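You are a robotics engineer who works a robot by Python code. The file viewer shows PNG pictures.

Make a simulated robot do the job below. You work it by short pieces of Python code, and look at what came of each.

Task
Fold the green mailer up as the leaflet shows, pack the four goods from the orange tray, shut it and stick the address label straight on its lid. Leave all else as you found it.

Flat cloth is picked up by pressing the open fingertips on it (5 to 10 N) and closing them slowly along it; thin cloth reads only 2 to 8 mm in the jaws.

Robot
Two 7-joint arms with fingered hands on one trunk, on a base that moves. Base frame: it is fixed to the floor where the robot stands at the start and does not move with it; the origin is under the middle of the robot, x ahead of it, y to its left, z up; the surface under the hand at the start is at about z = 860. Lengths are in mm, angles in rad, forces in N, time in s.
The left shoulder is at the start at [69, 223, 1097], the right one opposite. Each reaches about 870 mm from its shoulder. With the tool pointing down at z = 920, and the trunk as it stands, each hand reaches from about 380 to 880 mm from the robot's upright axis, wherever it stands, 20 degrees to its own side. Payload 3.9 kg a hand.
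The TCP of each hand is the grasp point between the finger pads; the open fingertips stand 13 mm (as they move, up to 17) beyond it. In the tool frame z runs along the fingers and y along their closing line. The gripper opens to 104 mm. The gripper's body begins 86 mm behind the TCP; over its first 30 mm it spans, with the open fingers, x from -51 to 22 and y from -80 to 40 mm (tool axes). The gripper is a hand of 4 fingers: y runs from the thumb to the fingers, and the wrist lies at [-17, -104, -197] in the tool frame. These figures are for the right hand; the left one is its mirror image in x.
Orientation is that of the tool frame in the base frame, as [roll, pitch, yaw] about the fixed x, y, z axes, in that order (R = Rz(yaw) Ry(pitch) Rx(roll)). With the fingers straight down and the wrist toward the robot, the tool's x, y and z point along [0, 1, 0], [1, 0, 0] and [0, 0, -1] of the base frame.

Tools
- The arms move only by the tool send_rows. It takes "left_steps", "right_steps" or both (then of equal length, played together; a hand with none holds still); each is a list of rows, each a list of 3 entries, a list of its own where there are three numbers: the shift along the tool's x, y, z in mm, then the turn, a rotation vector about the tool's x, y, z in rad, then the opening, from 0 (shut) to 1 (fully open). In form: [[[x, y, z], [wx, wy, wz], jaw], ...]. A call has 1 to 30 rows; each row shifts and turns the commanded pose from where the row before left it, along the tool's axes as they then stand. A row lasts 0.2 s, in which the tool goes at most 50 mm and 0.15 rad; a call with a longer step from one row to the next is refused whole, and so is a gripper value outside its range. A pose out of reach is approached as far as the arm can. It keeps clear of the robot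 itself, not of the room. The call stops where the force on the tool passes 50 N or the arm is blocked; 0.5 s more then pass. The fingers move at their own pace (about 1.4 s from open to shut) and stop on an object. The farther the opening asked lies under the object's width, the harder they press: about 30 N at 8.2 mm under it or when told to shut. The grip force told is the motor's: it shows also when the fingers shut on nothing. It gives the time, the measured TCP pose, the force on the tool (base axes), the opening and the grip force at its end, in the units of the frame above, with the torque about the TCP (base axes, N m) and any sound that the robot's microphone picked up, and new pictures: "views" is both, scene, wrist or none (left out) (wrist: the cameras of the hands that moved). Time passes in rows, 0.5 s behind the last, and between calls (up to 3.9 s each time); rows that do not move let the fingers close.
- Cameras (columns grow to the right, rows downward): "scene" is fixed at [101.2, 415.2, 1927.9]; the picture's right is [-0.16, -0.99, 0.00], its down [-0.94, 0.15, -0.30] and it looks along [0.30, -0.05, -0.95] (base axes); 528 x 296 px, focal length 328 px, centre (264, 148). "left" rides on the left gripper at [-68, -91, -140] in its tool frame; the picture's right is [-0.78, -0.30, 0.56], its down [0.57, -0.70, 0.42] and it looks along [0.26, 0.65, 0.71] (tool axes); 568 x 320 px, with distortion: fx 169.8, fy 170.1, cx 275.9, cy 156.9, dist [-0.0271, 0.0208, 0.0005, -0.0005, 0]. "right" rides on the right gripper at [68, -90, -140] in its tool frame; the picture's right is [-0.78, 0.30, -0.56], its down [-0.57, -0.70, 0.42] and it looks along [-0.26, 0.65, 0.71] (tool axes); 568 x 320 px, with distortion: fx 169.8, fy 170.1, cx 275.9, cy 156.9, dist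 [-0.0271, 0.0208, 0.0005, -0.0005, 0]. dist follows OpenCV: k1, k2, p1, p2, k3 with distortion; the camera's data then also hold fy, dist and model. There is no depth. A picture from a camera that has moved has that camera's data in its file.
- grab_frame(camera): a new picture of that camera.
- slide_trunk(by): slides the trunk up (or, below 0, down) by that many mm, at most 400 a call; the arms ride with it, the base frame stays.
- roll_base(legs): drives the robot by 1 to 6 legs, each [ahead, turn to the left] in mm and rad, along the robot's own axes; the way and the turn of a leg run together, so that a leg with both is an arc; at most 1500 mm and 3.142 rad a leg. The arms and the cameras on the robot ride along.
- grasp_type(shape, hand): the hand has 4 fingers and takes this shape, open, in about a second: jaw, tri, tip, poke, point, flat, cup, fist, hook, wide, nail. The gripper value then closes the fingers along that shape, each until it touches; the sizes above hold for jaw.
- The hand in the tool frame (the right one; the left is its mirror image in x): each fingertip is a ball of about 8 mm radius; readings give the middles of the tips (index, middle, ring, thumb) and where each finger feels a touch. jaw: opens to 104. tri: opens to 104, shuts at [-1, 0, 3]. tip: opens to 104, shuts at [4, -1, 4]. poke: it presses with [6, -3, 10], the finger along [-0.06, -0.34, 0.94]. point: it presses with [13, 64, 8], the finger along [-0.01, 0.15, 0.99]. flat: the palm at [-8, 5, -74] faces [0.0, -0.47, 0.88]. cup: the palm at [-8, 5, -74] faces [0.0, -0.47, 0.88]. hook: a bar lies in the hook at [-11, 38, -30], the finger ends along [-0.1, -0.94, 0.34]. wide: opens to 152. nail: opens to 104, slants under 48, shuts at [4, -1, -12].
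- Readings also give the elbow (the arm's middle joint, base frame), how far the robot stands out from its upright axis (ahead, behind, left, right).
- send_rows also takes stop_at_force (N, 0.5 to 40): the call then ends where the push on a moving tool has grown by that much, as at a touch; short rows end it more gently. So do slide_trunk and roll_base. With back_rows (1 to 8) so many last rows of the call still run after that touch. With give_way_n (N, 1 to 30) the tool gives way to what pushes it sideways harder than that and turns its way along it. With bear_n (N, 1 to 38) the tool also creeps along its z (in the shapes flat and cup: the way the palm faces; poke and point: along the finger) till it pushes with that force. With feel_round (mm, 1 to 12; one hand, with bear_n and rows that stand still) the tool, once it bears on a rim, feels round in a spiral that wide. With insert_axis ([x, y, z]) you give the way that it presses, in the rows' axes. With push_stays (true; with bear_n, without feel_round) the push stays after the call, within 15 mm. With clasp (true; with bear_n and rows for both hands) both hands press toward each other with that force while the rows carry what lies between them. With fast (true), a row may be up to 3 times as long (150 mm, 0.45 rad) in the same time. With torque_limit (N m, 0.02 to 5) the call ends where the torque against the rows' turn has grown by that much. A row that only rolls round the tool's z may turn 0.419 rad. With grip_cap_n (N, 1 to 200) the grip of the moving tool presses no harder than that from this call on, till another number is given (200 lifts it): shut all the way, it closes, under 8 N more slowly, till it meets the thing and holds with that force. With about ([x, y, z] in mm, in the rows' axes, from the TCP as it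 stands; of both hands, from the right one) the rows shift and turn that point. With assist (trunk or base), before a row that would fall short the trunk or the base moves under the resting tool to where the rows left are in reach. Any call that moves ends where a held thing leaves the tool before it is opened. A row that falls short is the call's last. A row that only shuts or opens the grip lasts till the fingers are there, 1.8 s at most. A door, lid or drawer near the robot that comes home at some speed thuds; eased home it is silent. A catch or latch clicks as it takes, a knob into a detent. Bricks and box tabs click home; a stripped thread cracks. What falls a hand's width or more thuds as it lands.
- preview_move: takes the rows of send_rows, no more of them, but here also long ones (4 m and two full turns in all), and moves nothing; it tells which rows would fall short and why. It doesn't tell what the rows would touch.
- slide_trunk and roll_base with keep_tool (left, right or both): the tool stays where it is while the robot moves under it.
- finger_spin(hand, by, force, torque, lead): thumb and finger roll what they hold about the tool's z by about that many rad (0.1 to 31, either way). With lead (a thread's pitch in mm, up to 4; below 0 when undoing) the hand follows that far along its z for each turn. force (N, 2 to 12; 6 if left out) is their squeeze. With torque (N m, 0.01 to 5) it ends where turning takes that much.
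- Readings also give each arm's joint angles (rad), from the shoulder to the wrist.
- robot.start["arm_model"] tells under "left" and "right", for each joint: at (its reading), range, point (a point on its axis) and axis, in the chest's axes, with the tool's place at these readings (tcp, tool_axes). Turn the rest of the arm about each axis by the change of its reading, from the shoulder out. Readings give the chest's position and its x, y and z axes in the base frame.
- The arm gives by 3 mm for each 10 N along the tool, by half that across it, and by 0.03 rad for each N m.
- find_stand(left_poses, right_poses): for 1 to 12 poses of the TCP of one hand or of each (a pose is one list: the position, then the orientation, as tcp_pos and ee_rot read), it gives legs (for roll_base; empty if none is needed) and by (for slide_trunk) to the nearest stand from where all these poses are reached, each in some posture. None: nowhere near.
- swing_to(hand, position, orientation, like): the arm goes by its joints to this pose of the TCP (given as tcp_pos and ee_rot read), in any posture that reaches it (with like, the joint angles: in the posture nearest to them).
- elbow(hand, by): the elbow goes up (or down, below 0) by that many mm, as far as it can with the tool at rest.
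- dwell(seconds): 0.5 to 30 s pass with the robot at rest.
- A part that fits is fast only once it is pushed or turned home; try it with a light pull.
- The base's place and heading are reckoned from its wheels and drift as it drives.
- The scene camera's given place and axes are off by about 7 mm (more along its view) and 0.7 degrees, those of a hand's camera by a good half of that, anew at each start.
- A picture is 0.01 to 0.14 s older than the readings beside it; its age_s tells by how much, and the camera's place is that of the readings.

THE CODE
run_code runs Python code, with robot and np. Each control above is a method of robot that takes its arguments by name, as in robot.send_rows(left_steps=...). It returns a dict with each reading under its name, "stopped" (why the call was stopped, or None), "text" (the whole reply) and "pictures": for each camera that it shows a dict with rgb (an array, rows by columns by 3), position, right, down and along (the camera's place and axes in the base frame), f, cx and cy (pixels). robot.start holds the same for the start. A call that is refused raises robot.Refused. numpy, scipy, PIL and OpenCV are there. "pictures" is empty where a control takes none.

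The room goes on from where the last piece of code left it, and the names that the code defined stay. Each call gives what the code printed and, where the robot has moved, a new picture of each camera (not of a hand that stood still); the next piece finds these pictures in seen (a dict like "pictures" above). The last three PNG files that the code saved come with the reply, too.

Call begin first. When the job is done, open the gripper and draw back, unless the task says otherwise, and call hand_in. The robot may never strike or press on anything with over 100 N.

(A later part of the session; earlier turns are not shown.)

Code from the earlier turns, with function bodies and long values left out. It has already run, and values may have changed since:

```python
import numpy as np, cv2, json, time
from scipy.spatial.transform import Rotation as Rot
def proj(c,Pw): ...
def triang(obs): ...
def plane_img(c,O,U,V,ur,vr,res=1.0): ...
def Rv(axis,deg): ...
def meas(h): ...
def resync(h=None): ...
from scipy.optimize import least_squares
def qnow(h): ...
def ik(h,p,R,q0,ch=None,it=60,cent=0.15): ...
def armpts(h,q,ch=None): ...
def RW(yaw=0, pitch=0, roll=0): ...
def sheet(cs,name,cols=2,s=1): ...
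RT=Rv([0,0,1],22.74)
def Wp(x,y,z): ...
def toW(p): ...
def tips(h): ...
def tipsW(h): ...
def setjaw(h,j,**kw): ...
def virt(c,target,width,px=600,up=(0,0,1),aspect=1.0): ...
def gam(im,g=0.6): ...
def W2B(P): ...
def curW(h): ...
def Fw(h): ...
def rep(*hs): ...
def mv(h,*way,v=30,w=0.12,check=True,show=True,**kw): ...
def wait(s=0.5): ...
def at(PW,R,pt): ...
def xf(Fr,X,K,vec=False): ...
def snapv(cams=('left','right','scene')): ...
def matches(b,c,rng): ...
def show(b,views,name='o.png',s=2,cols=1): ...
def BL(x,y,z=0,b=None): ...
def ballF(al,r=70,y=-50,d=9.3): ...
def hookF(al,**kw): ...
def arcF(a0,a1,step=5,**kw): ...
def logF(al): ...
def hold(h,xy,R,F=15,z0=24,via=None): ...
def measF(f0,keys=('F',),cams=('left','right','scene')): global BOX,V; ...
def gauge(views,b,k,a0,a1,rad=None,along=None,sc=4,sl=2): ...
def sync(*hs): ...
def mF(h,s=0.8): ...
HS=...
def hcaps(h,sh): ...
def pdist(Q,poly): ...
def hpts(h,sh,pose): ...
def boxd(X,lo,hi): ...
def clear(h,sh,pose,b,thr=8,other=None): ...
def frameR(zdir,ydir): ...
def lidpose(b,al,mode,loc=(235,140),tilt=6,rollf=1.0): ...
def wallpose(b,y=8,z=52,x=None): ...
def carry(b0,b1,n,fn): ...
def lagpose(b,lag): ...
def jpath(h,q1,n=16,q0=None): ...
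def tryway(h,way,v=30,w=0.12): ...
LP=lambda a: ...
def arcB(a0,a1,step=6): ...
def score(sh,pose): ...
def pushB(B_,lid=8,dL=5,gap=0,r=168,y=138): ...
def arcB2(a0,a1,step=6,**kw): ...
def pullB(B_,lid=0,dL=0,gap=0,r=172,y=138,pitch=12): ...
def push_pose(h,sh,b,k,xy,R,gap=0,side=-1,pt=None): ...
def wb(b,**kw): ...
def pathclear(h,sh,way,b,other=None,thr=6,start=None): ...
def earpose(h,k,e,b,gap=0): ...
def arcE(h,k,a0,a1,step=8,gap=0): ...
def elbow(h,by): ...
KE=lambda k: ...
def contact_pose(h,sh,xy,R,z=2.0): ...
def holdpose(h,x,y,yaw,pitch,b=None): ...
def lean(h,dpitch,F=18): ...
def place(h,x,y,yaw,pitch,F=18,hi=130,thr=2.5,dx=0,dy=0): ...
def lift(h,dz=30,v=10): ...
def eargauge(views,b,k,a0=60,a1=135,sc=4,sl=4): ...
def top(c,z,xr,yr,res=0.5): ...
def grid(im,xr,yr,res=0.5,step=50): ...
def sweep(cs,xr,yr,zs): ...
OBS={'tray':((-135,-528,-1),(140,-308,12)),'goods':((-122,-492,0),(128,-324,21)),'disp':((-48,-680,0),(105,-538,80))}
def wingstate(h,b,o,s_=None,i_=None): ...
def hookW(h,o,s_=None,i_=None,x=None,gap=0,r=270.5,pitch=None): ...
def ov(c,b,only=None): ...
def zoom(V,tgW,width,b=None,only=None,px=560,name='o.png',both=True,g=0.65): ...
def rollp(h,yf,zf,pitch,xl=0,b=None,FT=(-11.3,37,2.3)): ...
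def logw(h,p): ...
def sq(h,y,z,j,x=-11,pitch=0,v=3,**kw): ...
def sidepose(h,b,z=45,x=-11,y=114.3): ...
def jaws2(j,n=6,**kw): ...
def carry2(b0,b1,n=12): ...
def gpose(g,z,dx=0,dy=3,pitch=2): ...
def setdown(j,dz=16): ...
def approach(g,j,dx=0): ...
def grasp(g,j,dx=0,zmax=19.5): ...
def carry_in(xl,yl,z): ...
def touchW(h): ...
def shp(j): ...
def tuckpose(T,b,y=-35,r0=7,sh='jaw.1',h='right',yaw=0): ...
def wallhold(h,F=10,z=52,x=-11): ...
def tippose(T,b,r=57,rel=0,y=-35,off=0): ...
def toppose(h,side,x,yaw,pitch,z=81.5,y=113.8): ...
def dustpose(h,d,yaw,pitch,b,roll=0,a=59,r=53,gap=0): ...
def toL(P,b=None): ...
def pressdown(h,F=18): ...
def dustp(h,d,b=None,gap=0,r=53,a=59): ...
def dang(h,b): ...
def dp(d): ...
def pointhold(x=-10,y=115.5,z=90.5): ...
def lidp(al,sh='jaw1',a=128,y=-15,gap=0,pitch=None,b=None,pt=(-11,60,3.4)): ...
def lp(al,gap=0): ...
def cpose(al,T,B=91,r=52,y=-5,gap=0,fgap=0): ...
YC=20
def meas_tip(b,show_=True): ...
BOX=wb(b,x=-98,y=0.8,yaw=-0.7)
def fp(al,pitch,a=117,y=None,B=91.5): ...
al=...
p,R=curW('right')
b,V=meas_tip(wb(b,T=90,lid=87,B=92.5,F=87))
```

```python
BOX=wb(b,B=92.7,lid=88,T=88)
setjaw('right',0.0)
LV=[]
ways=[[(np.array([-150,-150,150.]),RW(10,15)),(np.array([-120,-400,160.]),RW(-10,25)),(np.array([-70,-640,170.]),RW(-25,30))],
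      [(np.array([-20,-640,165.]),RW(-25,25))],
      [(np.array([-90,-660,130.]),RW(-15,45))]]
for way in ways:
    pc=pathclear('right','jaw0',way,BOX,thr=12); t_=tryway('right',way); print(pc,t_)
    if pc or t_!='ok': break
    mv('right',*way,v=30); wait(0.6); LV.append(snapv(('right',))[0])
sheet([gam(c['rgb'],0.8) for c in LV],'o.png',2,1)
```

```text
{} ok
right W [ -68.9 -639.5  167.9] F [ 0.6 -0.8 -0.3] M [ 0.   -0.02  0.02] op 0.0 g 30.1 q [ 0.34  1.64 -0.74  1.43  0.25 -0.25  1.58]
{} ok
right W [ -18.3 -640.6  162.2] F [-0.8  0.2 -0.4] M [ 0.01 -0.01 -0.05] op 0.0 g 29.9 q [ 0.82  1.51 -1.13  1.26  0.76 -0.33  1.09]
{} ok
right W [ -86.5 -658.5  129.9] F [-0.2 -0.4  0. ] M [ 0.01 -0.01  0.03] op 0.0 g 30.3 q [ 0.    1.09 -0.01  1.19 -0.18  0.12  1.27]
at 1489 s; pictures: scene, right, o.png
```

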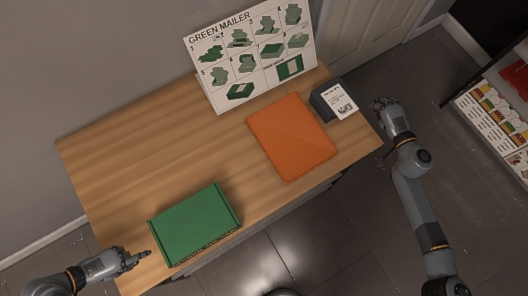

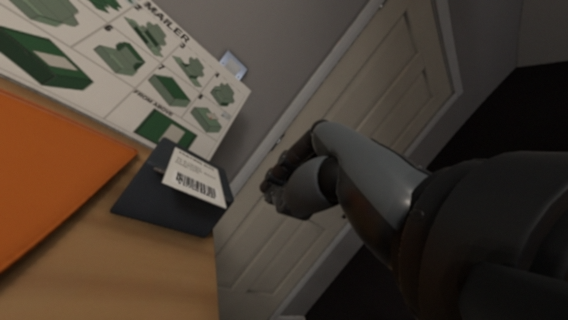

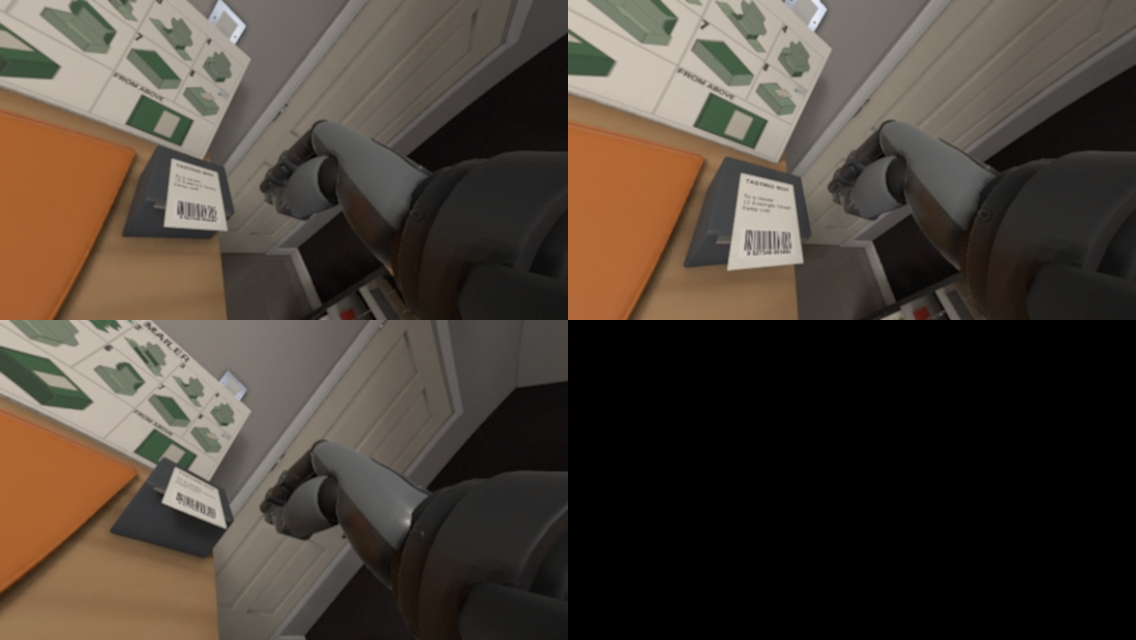

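```python
crops=[(110,130,250,250),(105,145,255,285),(100,125,245,245)]
ims=[]
for c,(x0,y0,x1,y1) in zip(LV,crops):
    im=cv2.resize(gam(c['rgb'],0.55)[y0:y1,x0:x1],None,fx=5,fy=5,interpolation=cv2.INTER_CUBIC).copy()
    for u in range((x0//10+1)*10,x1,10):
        cv2.line(im,(int((u-x0+.5)*5),0),(int((u-x0+.5)*5),6),(255,255,0)); 
        if u%20==0: cv2.putText(im,str(u),(int((u-x0)*5)-10,18),0,0.4,(255,255,0))
    for v in range((y0//10+1)*10,y1,10):
        cv2.line(im,(0,int((v-y0+.5)*5)),(6,int((v-y0+.5)*5)),(255,255,0))
        if v%20==0: cv2.putText(im,str(v),(8,int((v-y0)*5)+6),0,0.4,(255,255,0))
    ims.append(im)
sheet(ims,'o.png',2)
for c in LV: print(toW(c['position']))
```

```text
[-179.098 -514.191  253.884]
[-122.041 -519.298  260.515]
[-233.54  -552.201  172.184]
at 1489 s; pictures: o.png
```

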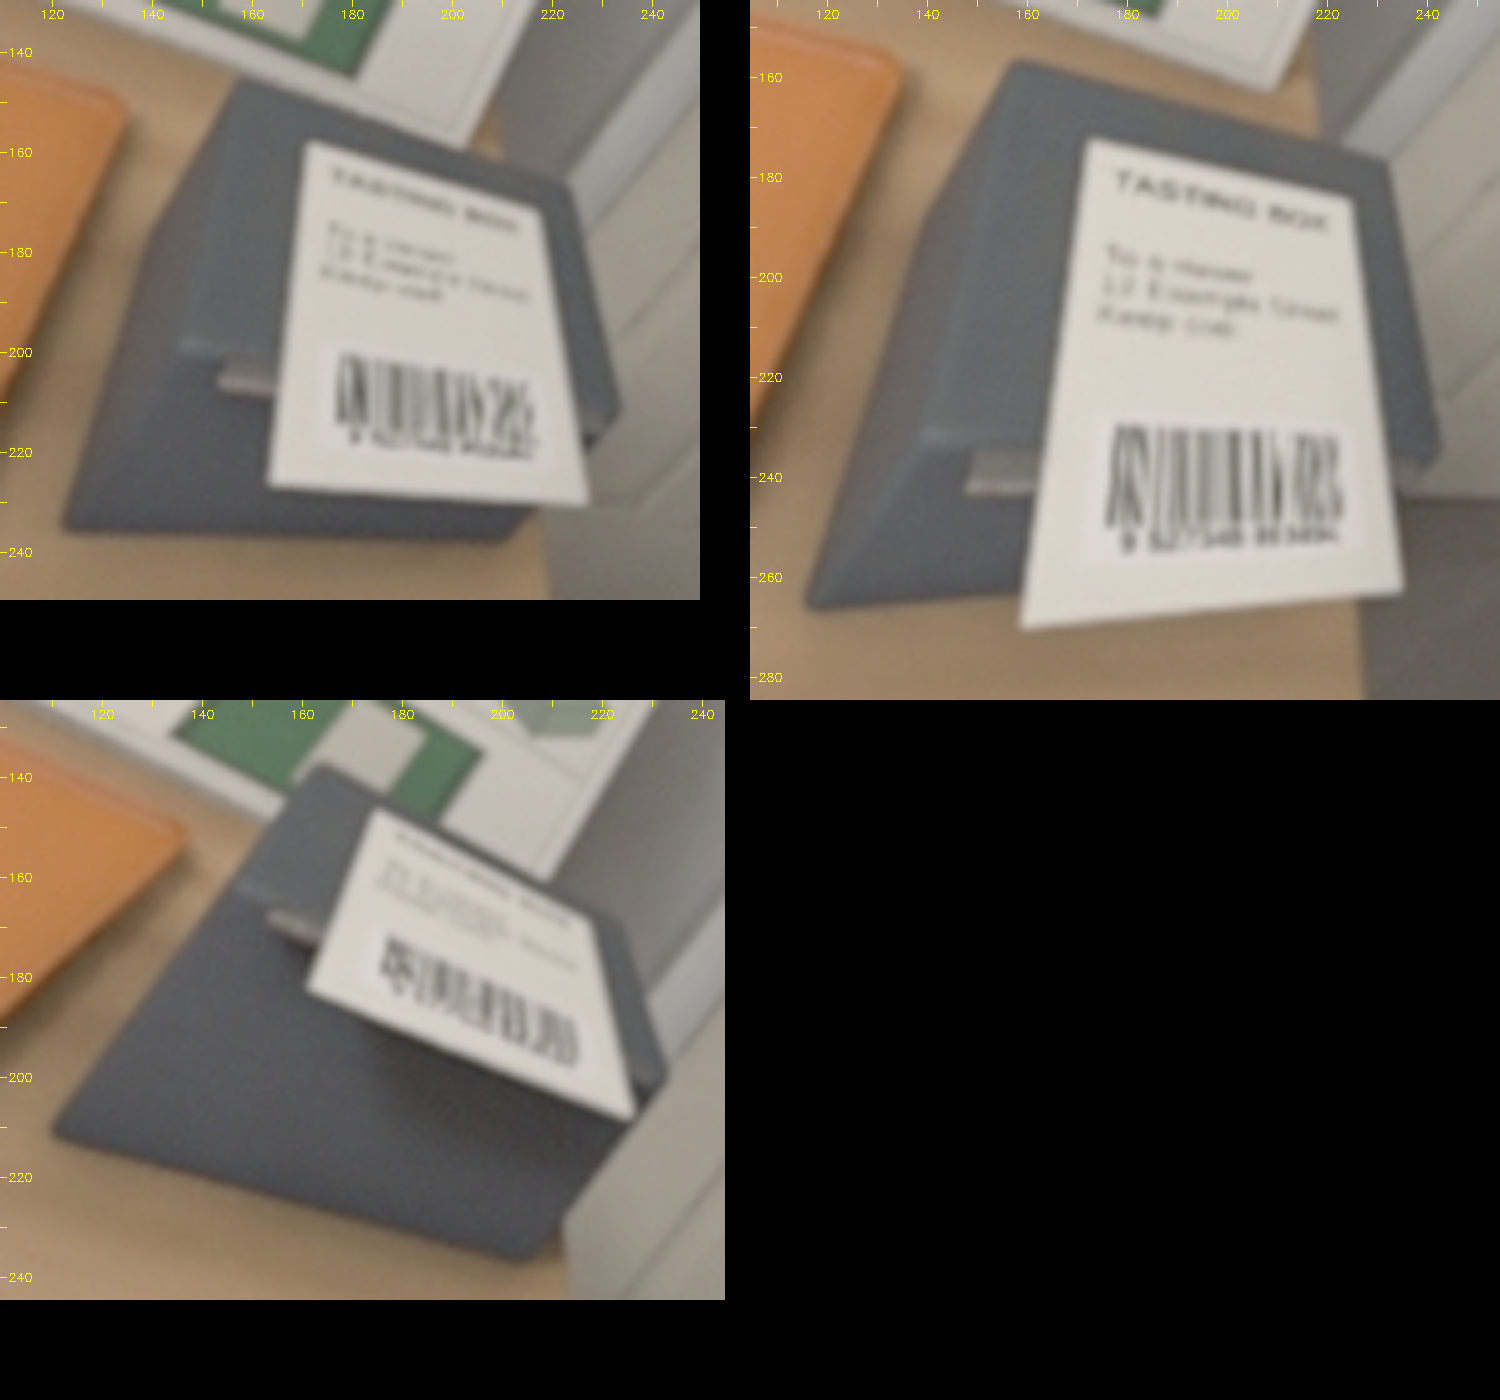

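```python
def px(i,x,y):
    x0,y0=crops[i][:2]; ox,oy=[(0,0),(750,0),(0,700)][i]
    return np.array([(x-ox+.5)/5-.5+x0,(y-oy+.5)/5-.5+y0])
pts={'FL':[(307,140),(1087,136),(374,806)],'FR':[(541,211),(1354,200),(591,918)],'NR':[(590,506),(1405,594),(636,1121)],'NL':[(267,486),(1019,631),(305,990)],
 'bNLtop':[(181,343),(921,432),(233,884)],'bNRtop':[(622,412),(1443,452),(668,1073)],'bFLtop':[(238,79),(1014,59),(314,760)],'bFRtop':[(569,182),(1390,161),(617,912)],'bNLbot':[(62,530),(805,609),(51,1134)],'lip':[(219,386),(965,491),(266,922)]}
LP_={}
for k,v in pts.items():
    P,e=triang([(LV[i],px(i,*v[i])) for i in range(3)]); LP_[k]=toW(P); print(k,toW(P).round(1),np.round(e,1))
print(np.linalg.norm(LP_['FL']-LP_['NL']),np.linalg.norm(LP_['FR']-LP_['NR']),np.linalg.norm(LP_['FL']-LP_['FR']),np.linalg.norm(LP_['NL']-LP_['NR']))
xr=(-80,120); yr=(-700,-520)
sheet([grid(gam(top(c,LP_['NL'][2],xr,yr,0.4),0.7),xr,yr,0.4) for c in LV],'o.png',3)
```

```text
FL [  59.3 -565.5   76.5] [0.5 0.1 0.4]
FR [  58.8 -642.6   78.7] [0.5 0.5 0. ]
NR [ -54.8 -646.2   75.9] [0.9 0.5 0.4]
NL [ -56.  -569.3   74.8] [0.9 0.5 0.4]
bNLtop [ -20.1 -548.4   71.6] [0.4 0.2 0.3]
bNRtop [ -20.3 -663.9   74.6] [0.7 0.8 0.1]
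bFLtop [  83.9 -545.2   72.5] [0.6 0.7 0.1]
bFRtop [  80.3 -656.8   79.5] [0.9 1.7 0.9]
bNLbot [ -22.  -548.3    2.2] [1.  0.4 0.7]
lip [ -30.9 -557.5   72.1] [0.7 0.4 0.5]
115.37237927706492 113.74779539043082 77.15525736371907 76.98577930022707
at 1489 s; pictures: o.png
```

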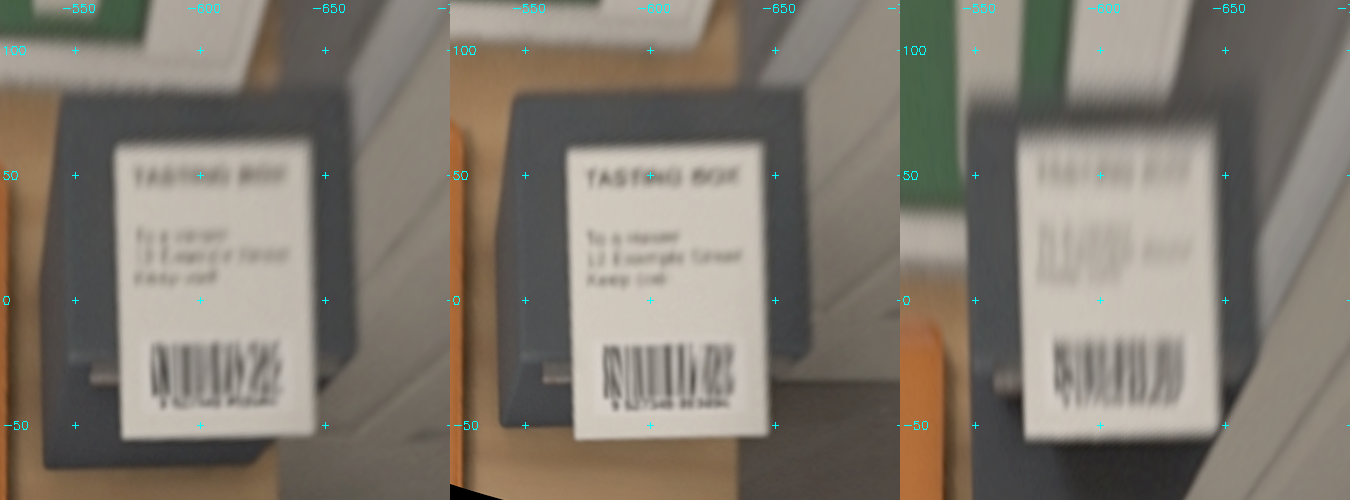

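```python
c=LV[1]
P,e=triang([(LV[0],(158.5,124)),(LV[1],(156.5,123.5))]); print(toW(P),e)
nrm=np.array([-0.85,0,0.53]); up_=np.array([0.53,0,0.85])
ims=[]
for c in LV[:2]:
    ims.append(gam(plane_img(c,P,RT@[0,-1,0],-(RT@up_),(-170,110),(-170,70),0.35),0.7))
sheet(ims,'o.png',2)
```

```text
[ 183.423 -536.692   54.023] [3.5866560832116186, 3.5866560832115306]
at 1489 s; pictures: o.png
```

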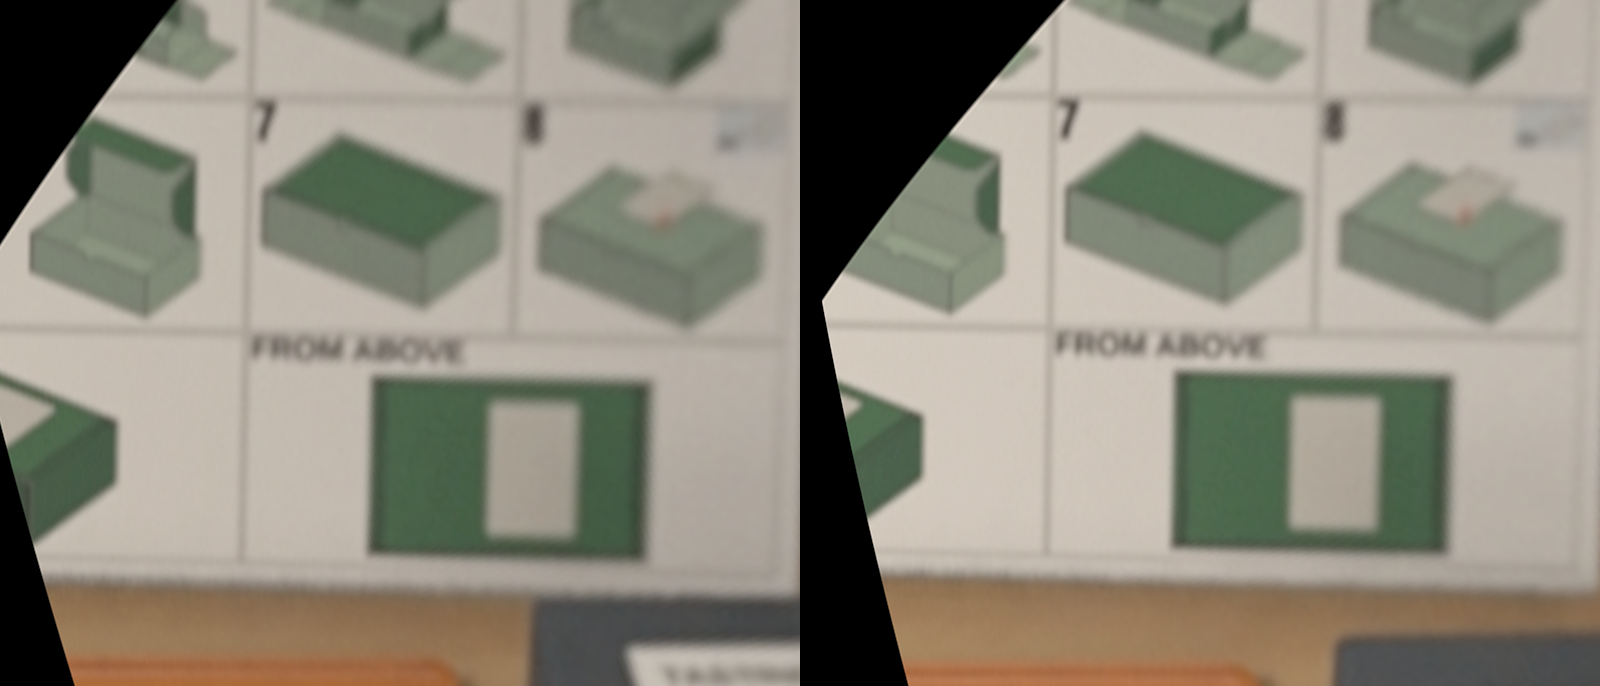

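```python
OBS['disp']=((-22,-665,0),(85,-545,75.5)); OBS['lip']=((-32,-657,70),(-20,-556,75)); OBS.pop('goods',None)
LY=1.8; LN=np.array([-55.4,-607.7,75.5])   # middle of the label's near edge
def labp(d=11,dz=0,pitch=72,dy=8):
    return at(LN+Rv([0,0,1],LY)@[d,dy,dz],RW(LY,pitch),(0,0,3.3))
HS['jaw.25']=shp(0.25)
for pit in (68,72,76):
    ps=labp(pitch=pit); print(pit,ps[0].round(),clear('right','jaw.25',ps,BOX,30),clear('right','jaw0',ps,BOX,8))
way=[labp(-45,25,62),labp(-25,2),labp(11),labp(11,30,80),labp(-20,60,86)]
print(pathclear('right','jaw.25',way[:3],BOX,thr=10),tryway('right',way))
q=qnow('right')
for ps in way:
    q,e,ea,mg=ik('right',Wp(*ps[0]),ps[1],q); print(q.round(2),round(e,1),round(mg,2),[toW(p_).round() for p_ in armpts('right',q)[[3,5]]])
pl=at(BL(-48,-11,108),RW(BOX['yaw'],75),(0,0,3.3))
print(tryway('right',way+[(np.array([-150,-300,170.]),RW(0,75)),(pl[0]+[0,0,40],pl[1]),pl]))
```

```text
68 [ -48. -599.   77.] {'disp': (15.6, 'idx3'), 'lip': (11.7, 'idx3')} {'lip': (3.3, 'idx3')}
72 [ -48. -599.   77.] {'table': (19.4, 'cam'), 'disp': (16.8, 'idx3'), 'lip': (12.5, 'idx3')} {'lip': (3.7, 'idx3')}
76 [ -48. -599.   76.] {'table': (8.2, 'cam'), 'disp': (18.0, 'idx3'), 'lip': (13.4, 'idx3')} {'lip': (4.1, 'idx3')}
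{} ok
[ 0.04  0.77  0.2   1.04 -0.26  0.68  1.  ] 0.0 1.01 [array([-590., -405.,  144.]), array([-325., -625.,  102.])]
[ 0.24  0.68  0.18  0.72 -0.14  0.94  0.79] 0.0 0.68 [array([-532., -384.,  139.]), array([-302., -624.,   40.])]
[ 0.42  0.72 -0.04  0.48  0.04  1.    0.71] 0.0 0.45 [array([-486., -384.,  164.]), array([-266., -623.,   38.])]
[ 0.45  0.76 -0.2   0.47  0.31  1.1   0.62] 0.0 0.44 [array([-479., -387.,  172.]), array([-259., -623.,   37.])]
[ 0.28  0.78 -0.06  0.74  0.33  1.08  0.59] 0.0 0.7 [array([-525., -398.,  156.]), array([-282., -624.,   45.])]
ok
at 1491 s; pictures: scene
```

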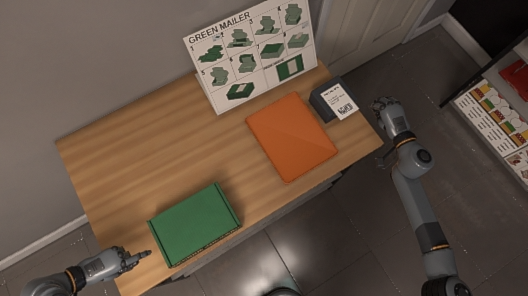

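```python
setjaw('right',0.25)
mv('right',labp(-45,25,62),labp(-22,0,70),v=12,w=0.06); wait(0.8); sync('right')
c=snapv(('right',))[0]; LV.append(c)
def drawpts(c,Ps,s=4,crop=(170,90,380,270),g=0.6,closed=True):
    x0,y0,x1,y1=crop; im=cv2.resize(gam(c['rgb'],g)[y0:y1,x0:x1],None,fx=s,fy=s,interpolation=cv2.INTER_CUBIC).copy()
    for Q in Ps:
        Q=np.array(Q,float)
        for a,e in zip(Q,np.roll(Q,-1,0)):
            for u in proj(c,W2B(np.linspace(a,e,25))):
                if np.isfinite(u).all(): cv2.circle(im,(int((u[0]-x0+.5)*s),int((u[1]-y0+.5)*s)),1,(255,255,0),-1)
    return im
LQ=[LP_[k] for k in ('FL','FR','NR','NL')]
sheet([drawpts(c,[LQ]),drawpts(c,[])],'o.png',2); print(tipsW('right'),toW(c['position']))
```

```text
right W [ -79.4 -600.3   75.5] F [ 0.1 -0.2 -0.9] M [0.04 0.02 0.01] op 25.0 g 0.1 q [ 0.23  0.7   0.16  0.74 -0.15  0.89  0.81]
[[ -68.332 -590.498   93.583]
 [ -68.834 -610.425   92.586]
 [ -70.753 -631.713   94.803]
 [ -83.811 -601.231   53.784]] [-253.523 -538.713   43.506]
at 1498 s; pictures: scene, right, o.png
```

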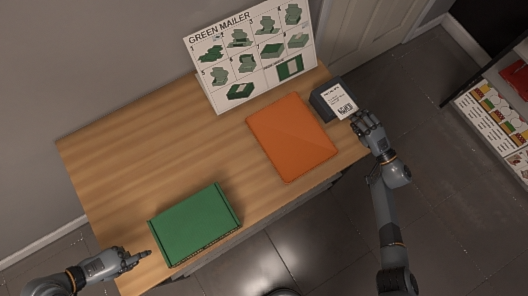

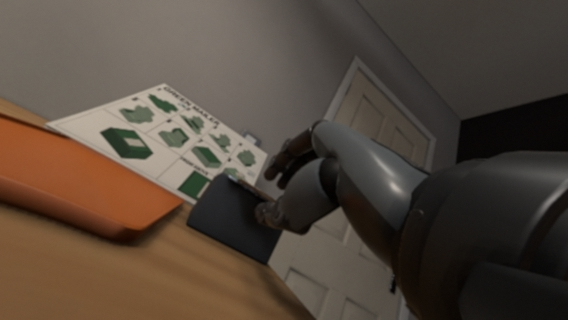

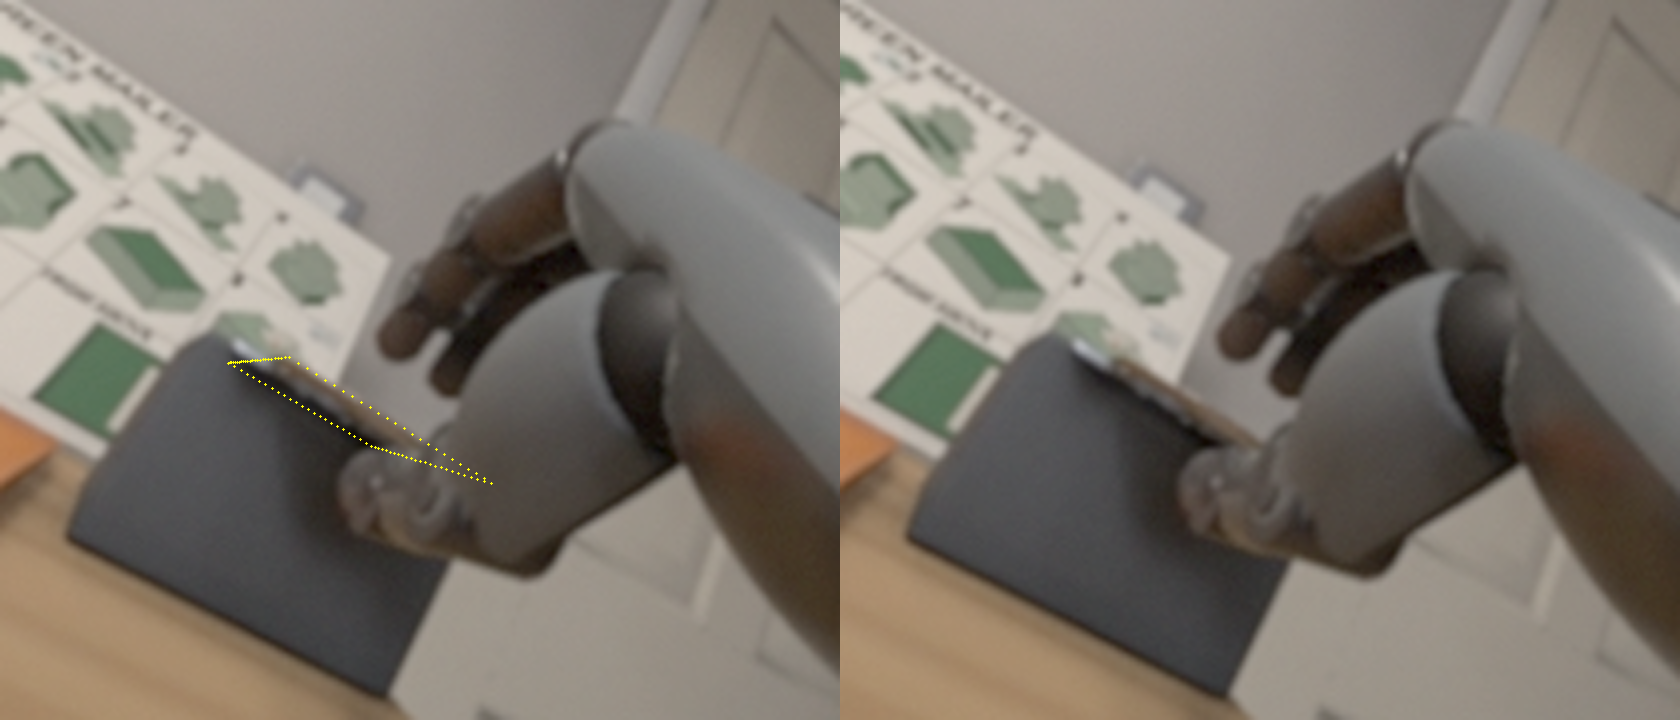

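```python
mv('right',labp(11.5,0.3,73),v=4,w=0.03); wait(0.6); print(tipsW('right'))
setjaw('right',0.12); wait(0.6); logw('right','half'); print(tipsW('right'))
c0=snapv(('right',))[0]
setjaw('right',0.0,grip_cap_n=6); wait(1.5); rep('right'); print(tipsW('right'),touchW('right'))
c=snapv(('right',))[0]
sheet([drawpts(c0,[LQ]),drawpts(c,[LQ])],'o.png',2)
```

```text
right W [ -46.7 -599.4   76.5] F [-0.4 -0.  -0.4] M [0. 0. 0.] op 25.0 g 0.1 q [ 0.46  0.7   0.07  0.42 -0.09  1.04  0.74]
[[ -37.015 -589.608   95.654]
 [ -37.483 -609.537   94.671]
 [ -39.547 -630.818   96.82 ]
 [ -50.25  -600.409   55.072]]
half F [0.3 0.5 0.4] other [ 0.1 -0.7  0. ] None None 11.2
[[ -38.822 -591.704   88.827]
 [ -38.895 -609.916   88.737]
 [ -42.498 -630.24    91.231]
 [ -48.254 -599.84    61.687]]
right W [ -48.  -599.3   77.2] F [0.6 1.6 0.9] M [-0.04 -0.02 -0.02] op 0.0 g 5.5 q [ 0.46  0.7   0.07  0.43 -0.09  1.04  0.74]
  >> right_touch: [[7.0, -0.9, 4.5], [-11.6, -1.6, 5.7], [-28.7, -2.0, 2.1], [0.3, -2.1, 1.4]]
[[ -43.035 -591.784   80.586]
 [ -42.167 -609.766   80.551]
 [ -44.542 -629.153   80.383]
 [ -48.667 -599.21    67.348]] [[-44.2, -592.1, 75.0], [-42.7, -610.7, 74.0], [-45.7, -627.9, 74.8], [-47.3, -598.9, 74.8]]
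at 1505 s; pictures: scene, right, o.png
```

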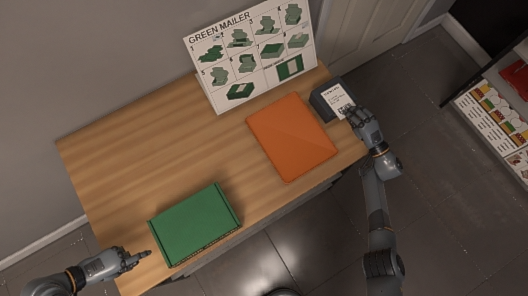

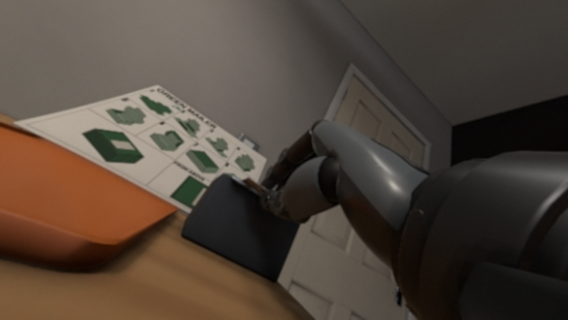

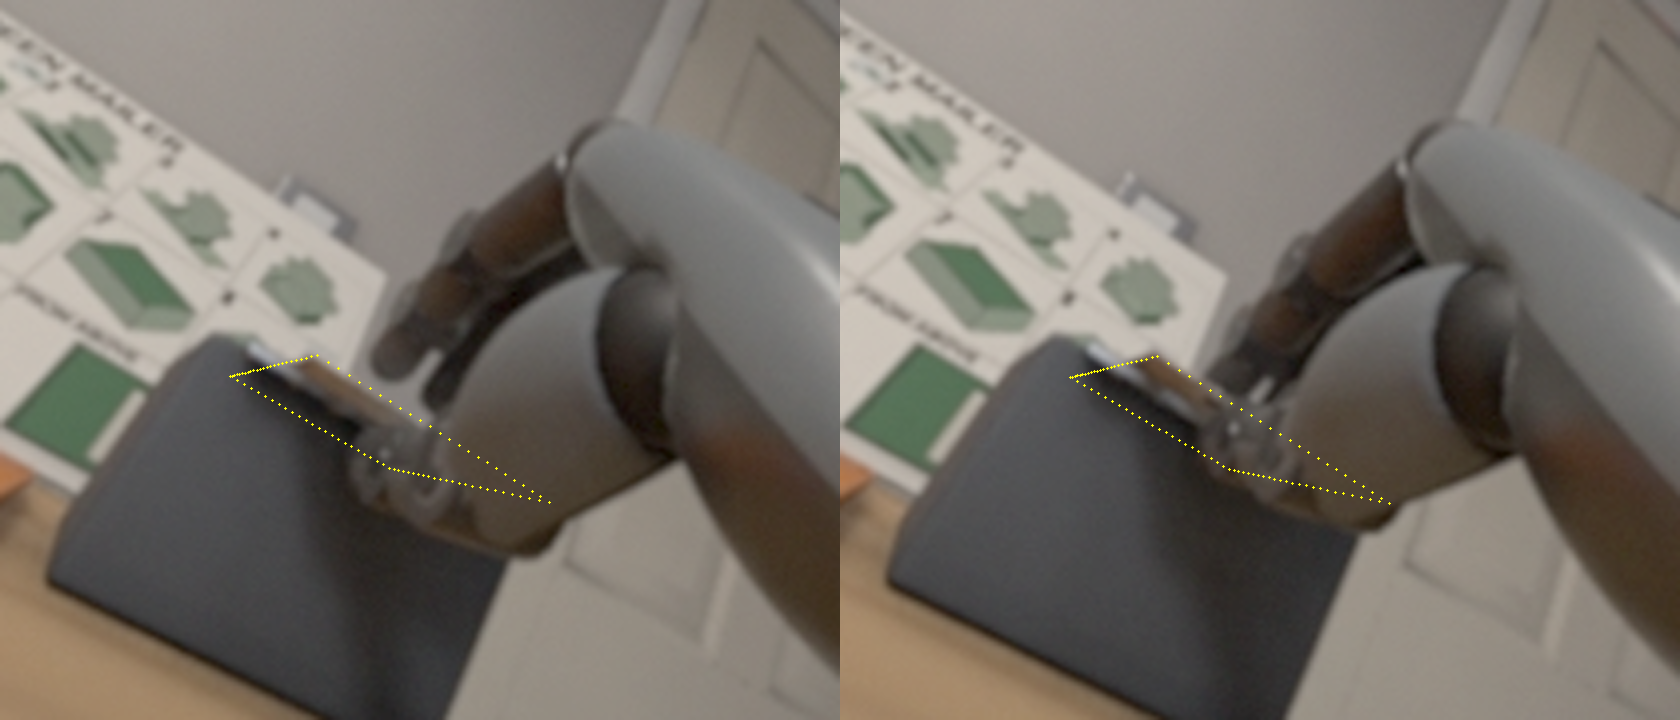

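```python
for d,dz,pit in ((11.5,2.5,73.5),(11.5,5,74),(11.5,9,75),(11,14,76)):
    r=mv('right',labp(d,dz,pit),v=1.5,w=0.02,show=False,check=False); logw('right',(dz,pit)); print('   ',(np.array(r['right_wrist_torque'])@RT).round(2),r['right_grip_force'],touchW('right'))
    if np.linalg.norm(Fw('right'))>5 or r['stopped']: break
V=snapv(); c=V[1]
sheet([drawpts(c,[]),gam(virt(V[2],W2B(np.array([0,-605,80.])),220,px=720)['rgb'],0.7)],'o.png',2)
```

```text
(2.5, 73.5) F [0.5 0.4 0.3] other [0.  0.5 0.5] None [[6.4, 0.2, 4.8], [-10.9, -0.6, 5.4], [-28.6, -3.2, 2.0], [-0.9, -2.6, 1.0]] 0.0
    [-0.03 -0.01 -0.03] 5.9 [[-43.6, -592.6, 77.9], [-42.7, -609.9, 77.1], [-46.1, -627.7, 75.6], [-47.8, -600.1, 76.4]]
(5, 74) F [0.9 0.1 0.1] other [-0.1 -0.2 -0.7] None [[7.2, 0.0, 4.7], [-10.8, -0.6, 6.4], [-28.8, -3.8, 2.3], [0.0, -1.3, 0.2]] 0.0
    [-0.01 -0.04 -0.01] 6.3 [[-43.0, -592.4, 79.2], [-40.9, -610.4, 78.1], [-45.1, -628.5, 76.2], [-47.5, -599.8, 79.2]]
(9, 75) F [0.9 0.6 0.7] other [ 0.6 -0.4 -0.3] None [[8.6, -0.3, 4.8], [-10.9, -1.8, 4.6], [-28.7, -4.5, 2.2], [0.2, -1.7, 0.7]] 0.0
    [-0.04 -0.03  0.03] 6.5 [[-43.4, -590.4, 83.6], [-43.3, -609.9, 82.3], [-45.7, -627.8, 80.3], [-47.5, -599.0, 83.4]]
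(14, 76) F [-0.4  0.1 -0.2] other [ 0.3 -0.5  0.7] None [[7.9, 0.3, 4.5], [-10.0, -2.6, 5.4], [-29.4, -3.5, 0.9], [0.1, -2.1, 2.1]] 0.0
    [-0.02 -0.04  0.01] 6.1 [[-43.5, -591.4, 89.8], [-42.7, -609.2, 86.7], [-46.6, -628.8, 87.0], [-46.2, -599.3, 88.0]]
at 1509 s; pictures: scene, right, o.png
```

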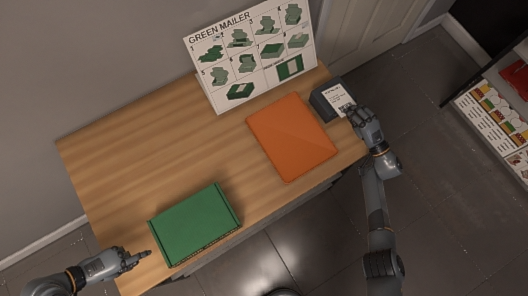

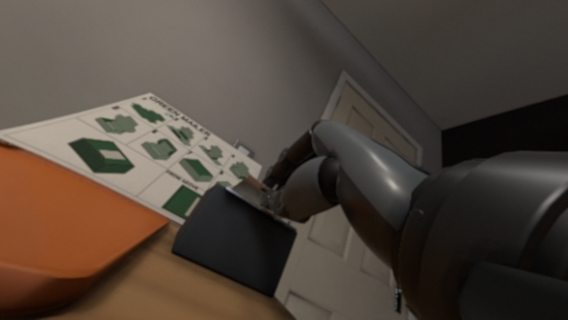

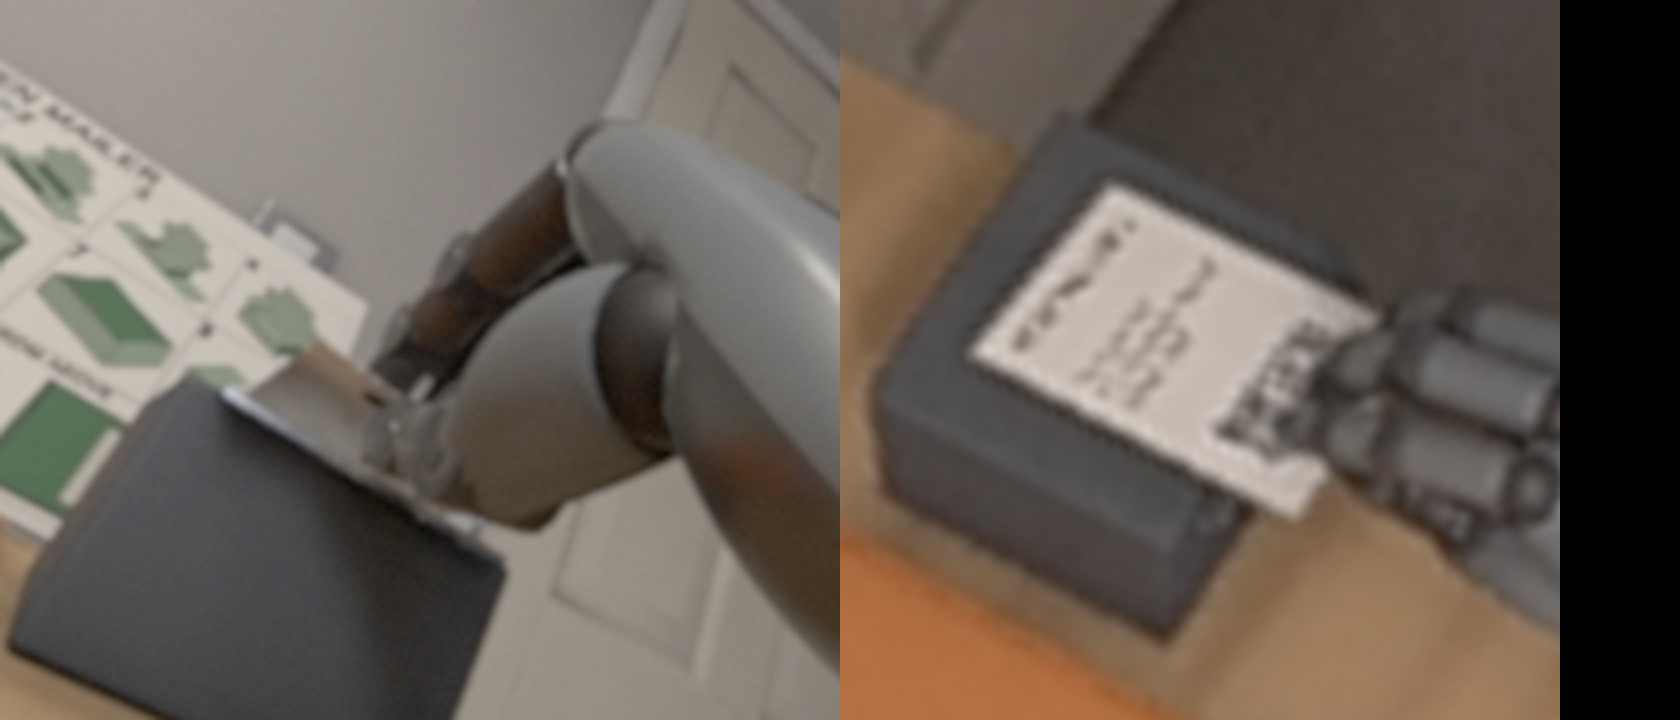

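```python
for d,dz,pit in ((10,24,79),(6,38,82),(-5,55,85)):
    r=mv('right',labp(d,dz,pit),v=3,w=0.03,show=False,check=False); logw('right',(dz,pit))
    if np.linalg.norm(Fw('right'))>5 or r['stopped']: break
wait(1.0); print(tips('right'))
V=snapv(); c=V[1]
sheet([drawpts(c,[]),gam(virt(V[2],W2B(np.array([-10,-605,120.])),220,px=720)['rgb'],0.7)],'o.png',2)
```

```text
(24, 79) F [-0.4  0.5 -0.2] other [-0.6 -0.8  0.9] None [[7.2, 0.4, 3.9], [-8.9, -2.0, 4.3], [-29.7, -5.0, -0.7], [-1.2, -0.7, 1.9]] 0.0
(38, 82) F [-0.6 -0.1 -0.5] other [-0.2 -0.3  0.1] None [[8.1, 1.1, 3.9], [-9.5, -2.2, 3.6], [-29.1, -4.7, 0.6], [-0.8, -1.1, 2.6]] 0.0
(55, 85) F [-0.3  0.   0.5] other [-0.1 -0.9  0.6] None [[8.6, 0.4, 4.3], [-10.8, -2.2, 4.6], [-28.1, -4.0, -0.1], [-1.6, -1.0, 3.8]] 0.0
[[  6.8   6.3   5.2]
 [-10.7   4.8   4.3]
 [-30.4   1.8   0.2]
 [  0.2  -7.    2. ]]
at 1514 s; pictures: scene, right, o.png
```

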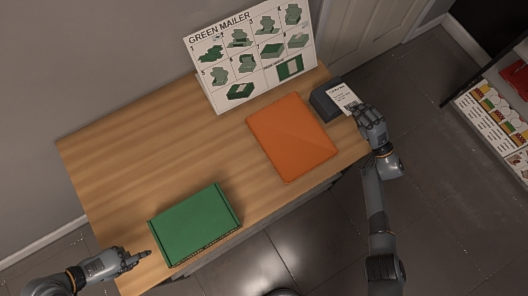

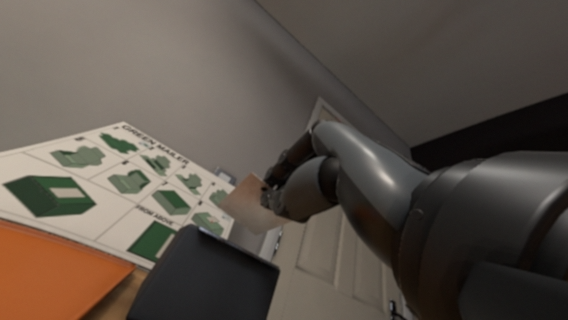

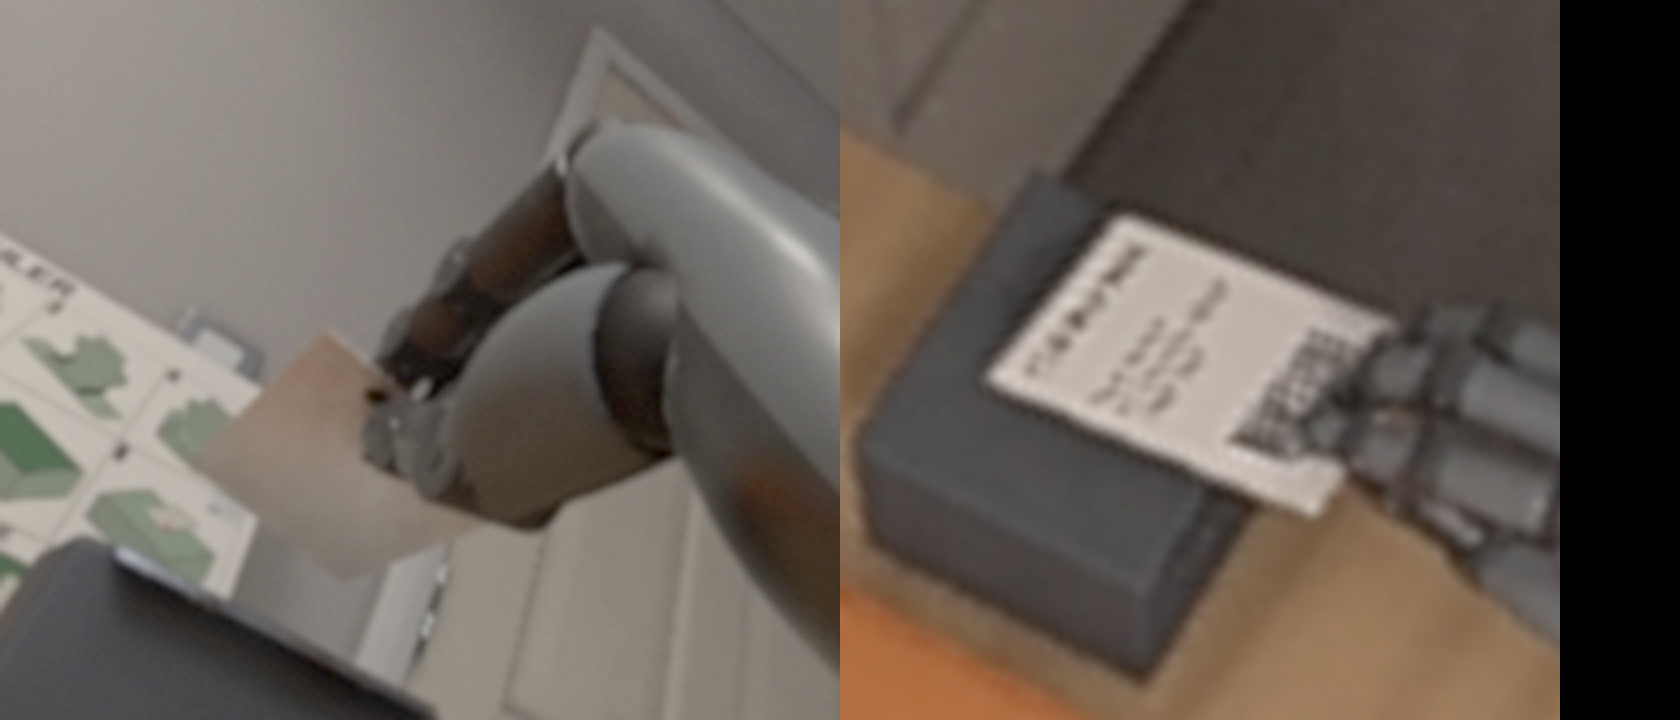

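```python
LL,LWd=114.0,76.0
LC=np.array([[LL,LWd/2,0],[LL,-LWd/2,0],[0,-LWd/2,0],[0,LWd/2,0]])  # FL FR NR NL in label frame (origin: middle of near edge)
R0L=np.array([[0,1,0],[0,0,1],[1,0,0.]])   # label axes in the tool frame (x_l=z_t, y_l=x_t, z_l=y_t)
def labT(v): return np.array(v[:3]),R0L@Rot.from_euler('xyz',v[3:],degrees=True).as_matrix()
def labW(v,pose):
    t,R=labT(v); M=RT.T@pose[1]; return pose[0]+(t+LC@R.T)@M.T
def measW(h):
    p,R=meas(h); return toW(p),R
obsR={3:(328,333),0:(197,461),1:(347,578)}
pose=measW('right'); tc=np.array([[8,0.7,4.1],[-10,-2.1,4.2],[-29,-4.4,0.2],[-1,-0.9,3]])
def rs(v):
    Q=labW(v,pose); out=[]
    for k,u in obsR.items(): out+=list(proj(V[1],W2B(Q[k]))-(np.array(u)+.5)/4+.5-[170,90])
    t,R=labT(v); out+=list(((tc-t)@R)[:,2]/1.0)
    out+=[(v[0]+8)/4,(v[2]+7)/3]
    return out
s=least_squares(rs,[-8,-2,-7,7,0,0]); LVv=s.x; print(s.x.round(1),np.round(s.fun,2)); print(labW(LVv,pose).round(1))
way=[(np.array([-110,-560,150.]),RW(2,85)),(np.array([-150,-300,160.]),RW(0,85)),(np.array([-150,-100,160.]),RW(0,85)),(np.array([-147,-11,150.]),RW(0,85))]
HL=('left','point',curW('left'))
print(pathclear('right','jaw0',way,BOX,other=HL,thr=10),tryway('right',way))
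```

```text
[-7.9 -1.3 -5.6  8.4  2.8 -2.5] [ 0.11 -0.   -0.61 -0.25  0.64  0.12  0.06 -0.05  0.3  -0.24  0.03  0.45]
[[  44.6 -571.2  117.9]
 [  42.3 -646.4  107.3]
 [ -70.5 -645.2  123.7]
 [ -68.2 -570.   134.4]]
{} ok
at 1514 s; pictures: scene
```

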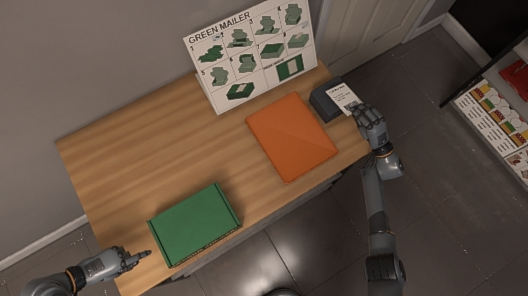

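```python
r=mv('right',*way,v=16,w=0.06); wait(1.0); print(tips('right'))
V=snapv(); pose=measW('right')
def drawlab(V,Q,width=230,tg=None,extra=None,px=560,g=0.7):
    tg=Q.mean(0) if tg is None else tg; ims=[]
    for c in V:
        v=virt(c,W2B(tg),width,px=px); im=gam(v['rgb'],g).copy(); im0=im.copy()
        for QQ,col in ([(Q,(255,255,0))]+([(extra,(0,255,255))] if extra is not None else [])):
            for a,e in zip(QQ,np.roll(QQ,-1,0)):
                for u in proj(v,W2B(np.linspace(a,e,20))):
                    if np.isfinite(u).all(): cv2.circle(im,(int(round(u[0])),int(round(u[1]))),1,col,-1)
        ims.append((im0,im))
    sheet([i[0] for i in ims]+[i[1] for i in ims],'o.png',len(V))
drawlab(V,labW(LVv,pose))
```

```text
right W [-147.1   -9.5  148.2] F [-0.6 -0.4 -0.2] M [0.   0.01 0.  ] op 0.0 g 5.5 q [-0.26 -0.02 -0.7   2.    0.72  0.57 -1.1 ]
  >> right_touch: [[8.2, 0.8, 4.4], [-10.6, -1.1, 3.0], [-29.3, -4.1, -0.6], [-0.3, -1.0, 3.0]]
[[  7.3   5.8   4.5]
 [-11.5   4.1   3.7]
 [-30.4   1.8   0.2]
 [ -0.2  -6.6   2.5]]
at 1524 s; pictures: scene, right, o.png
```

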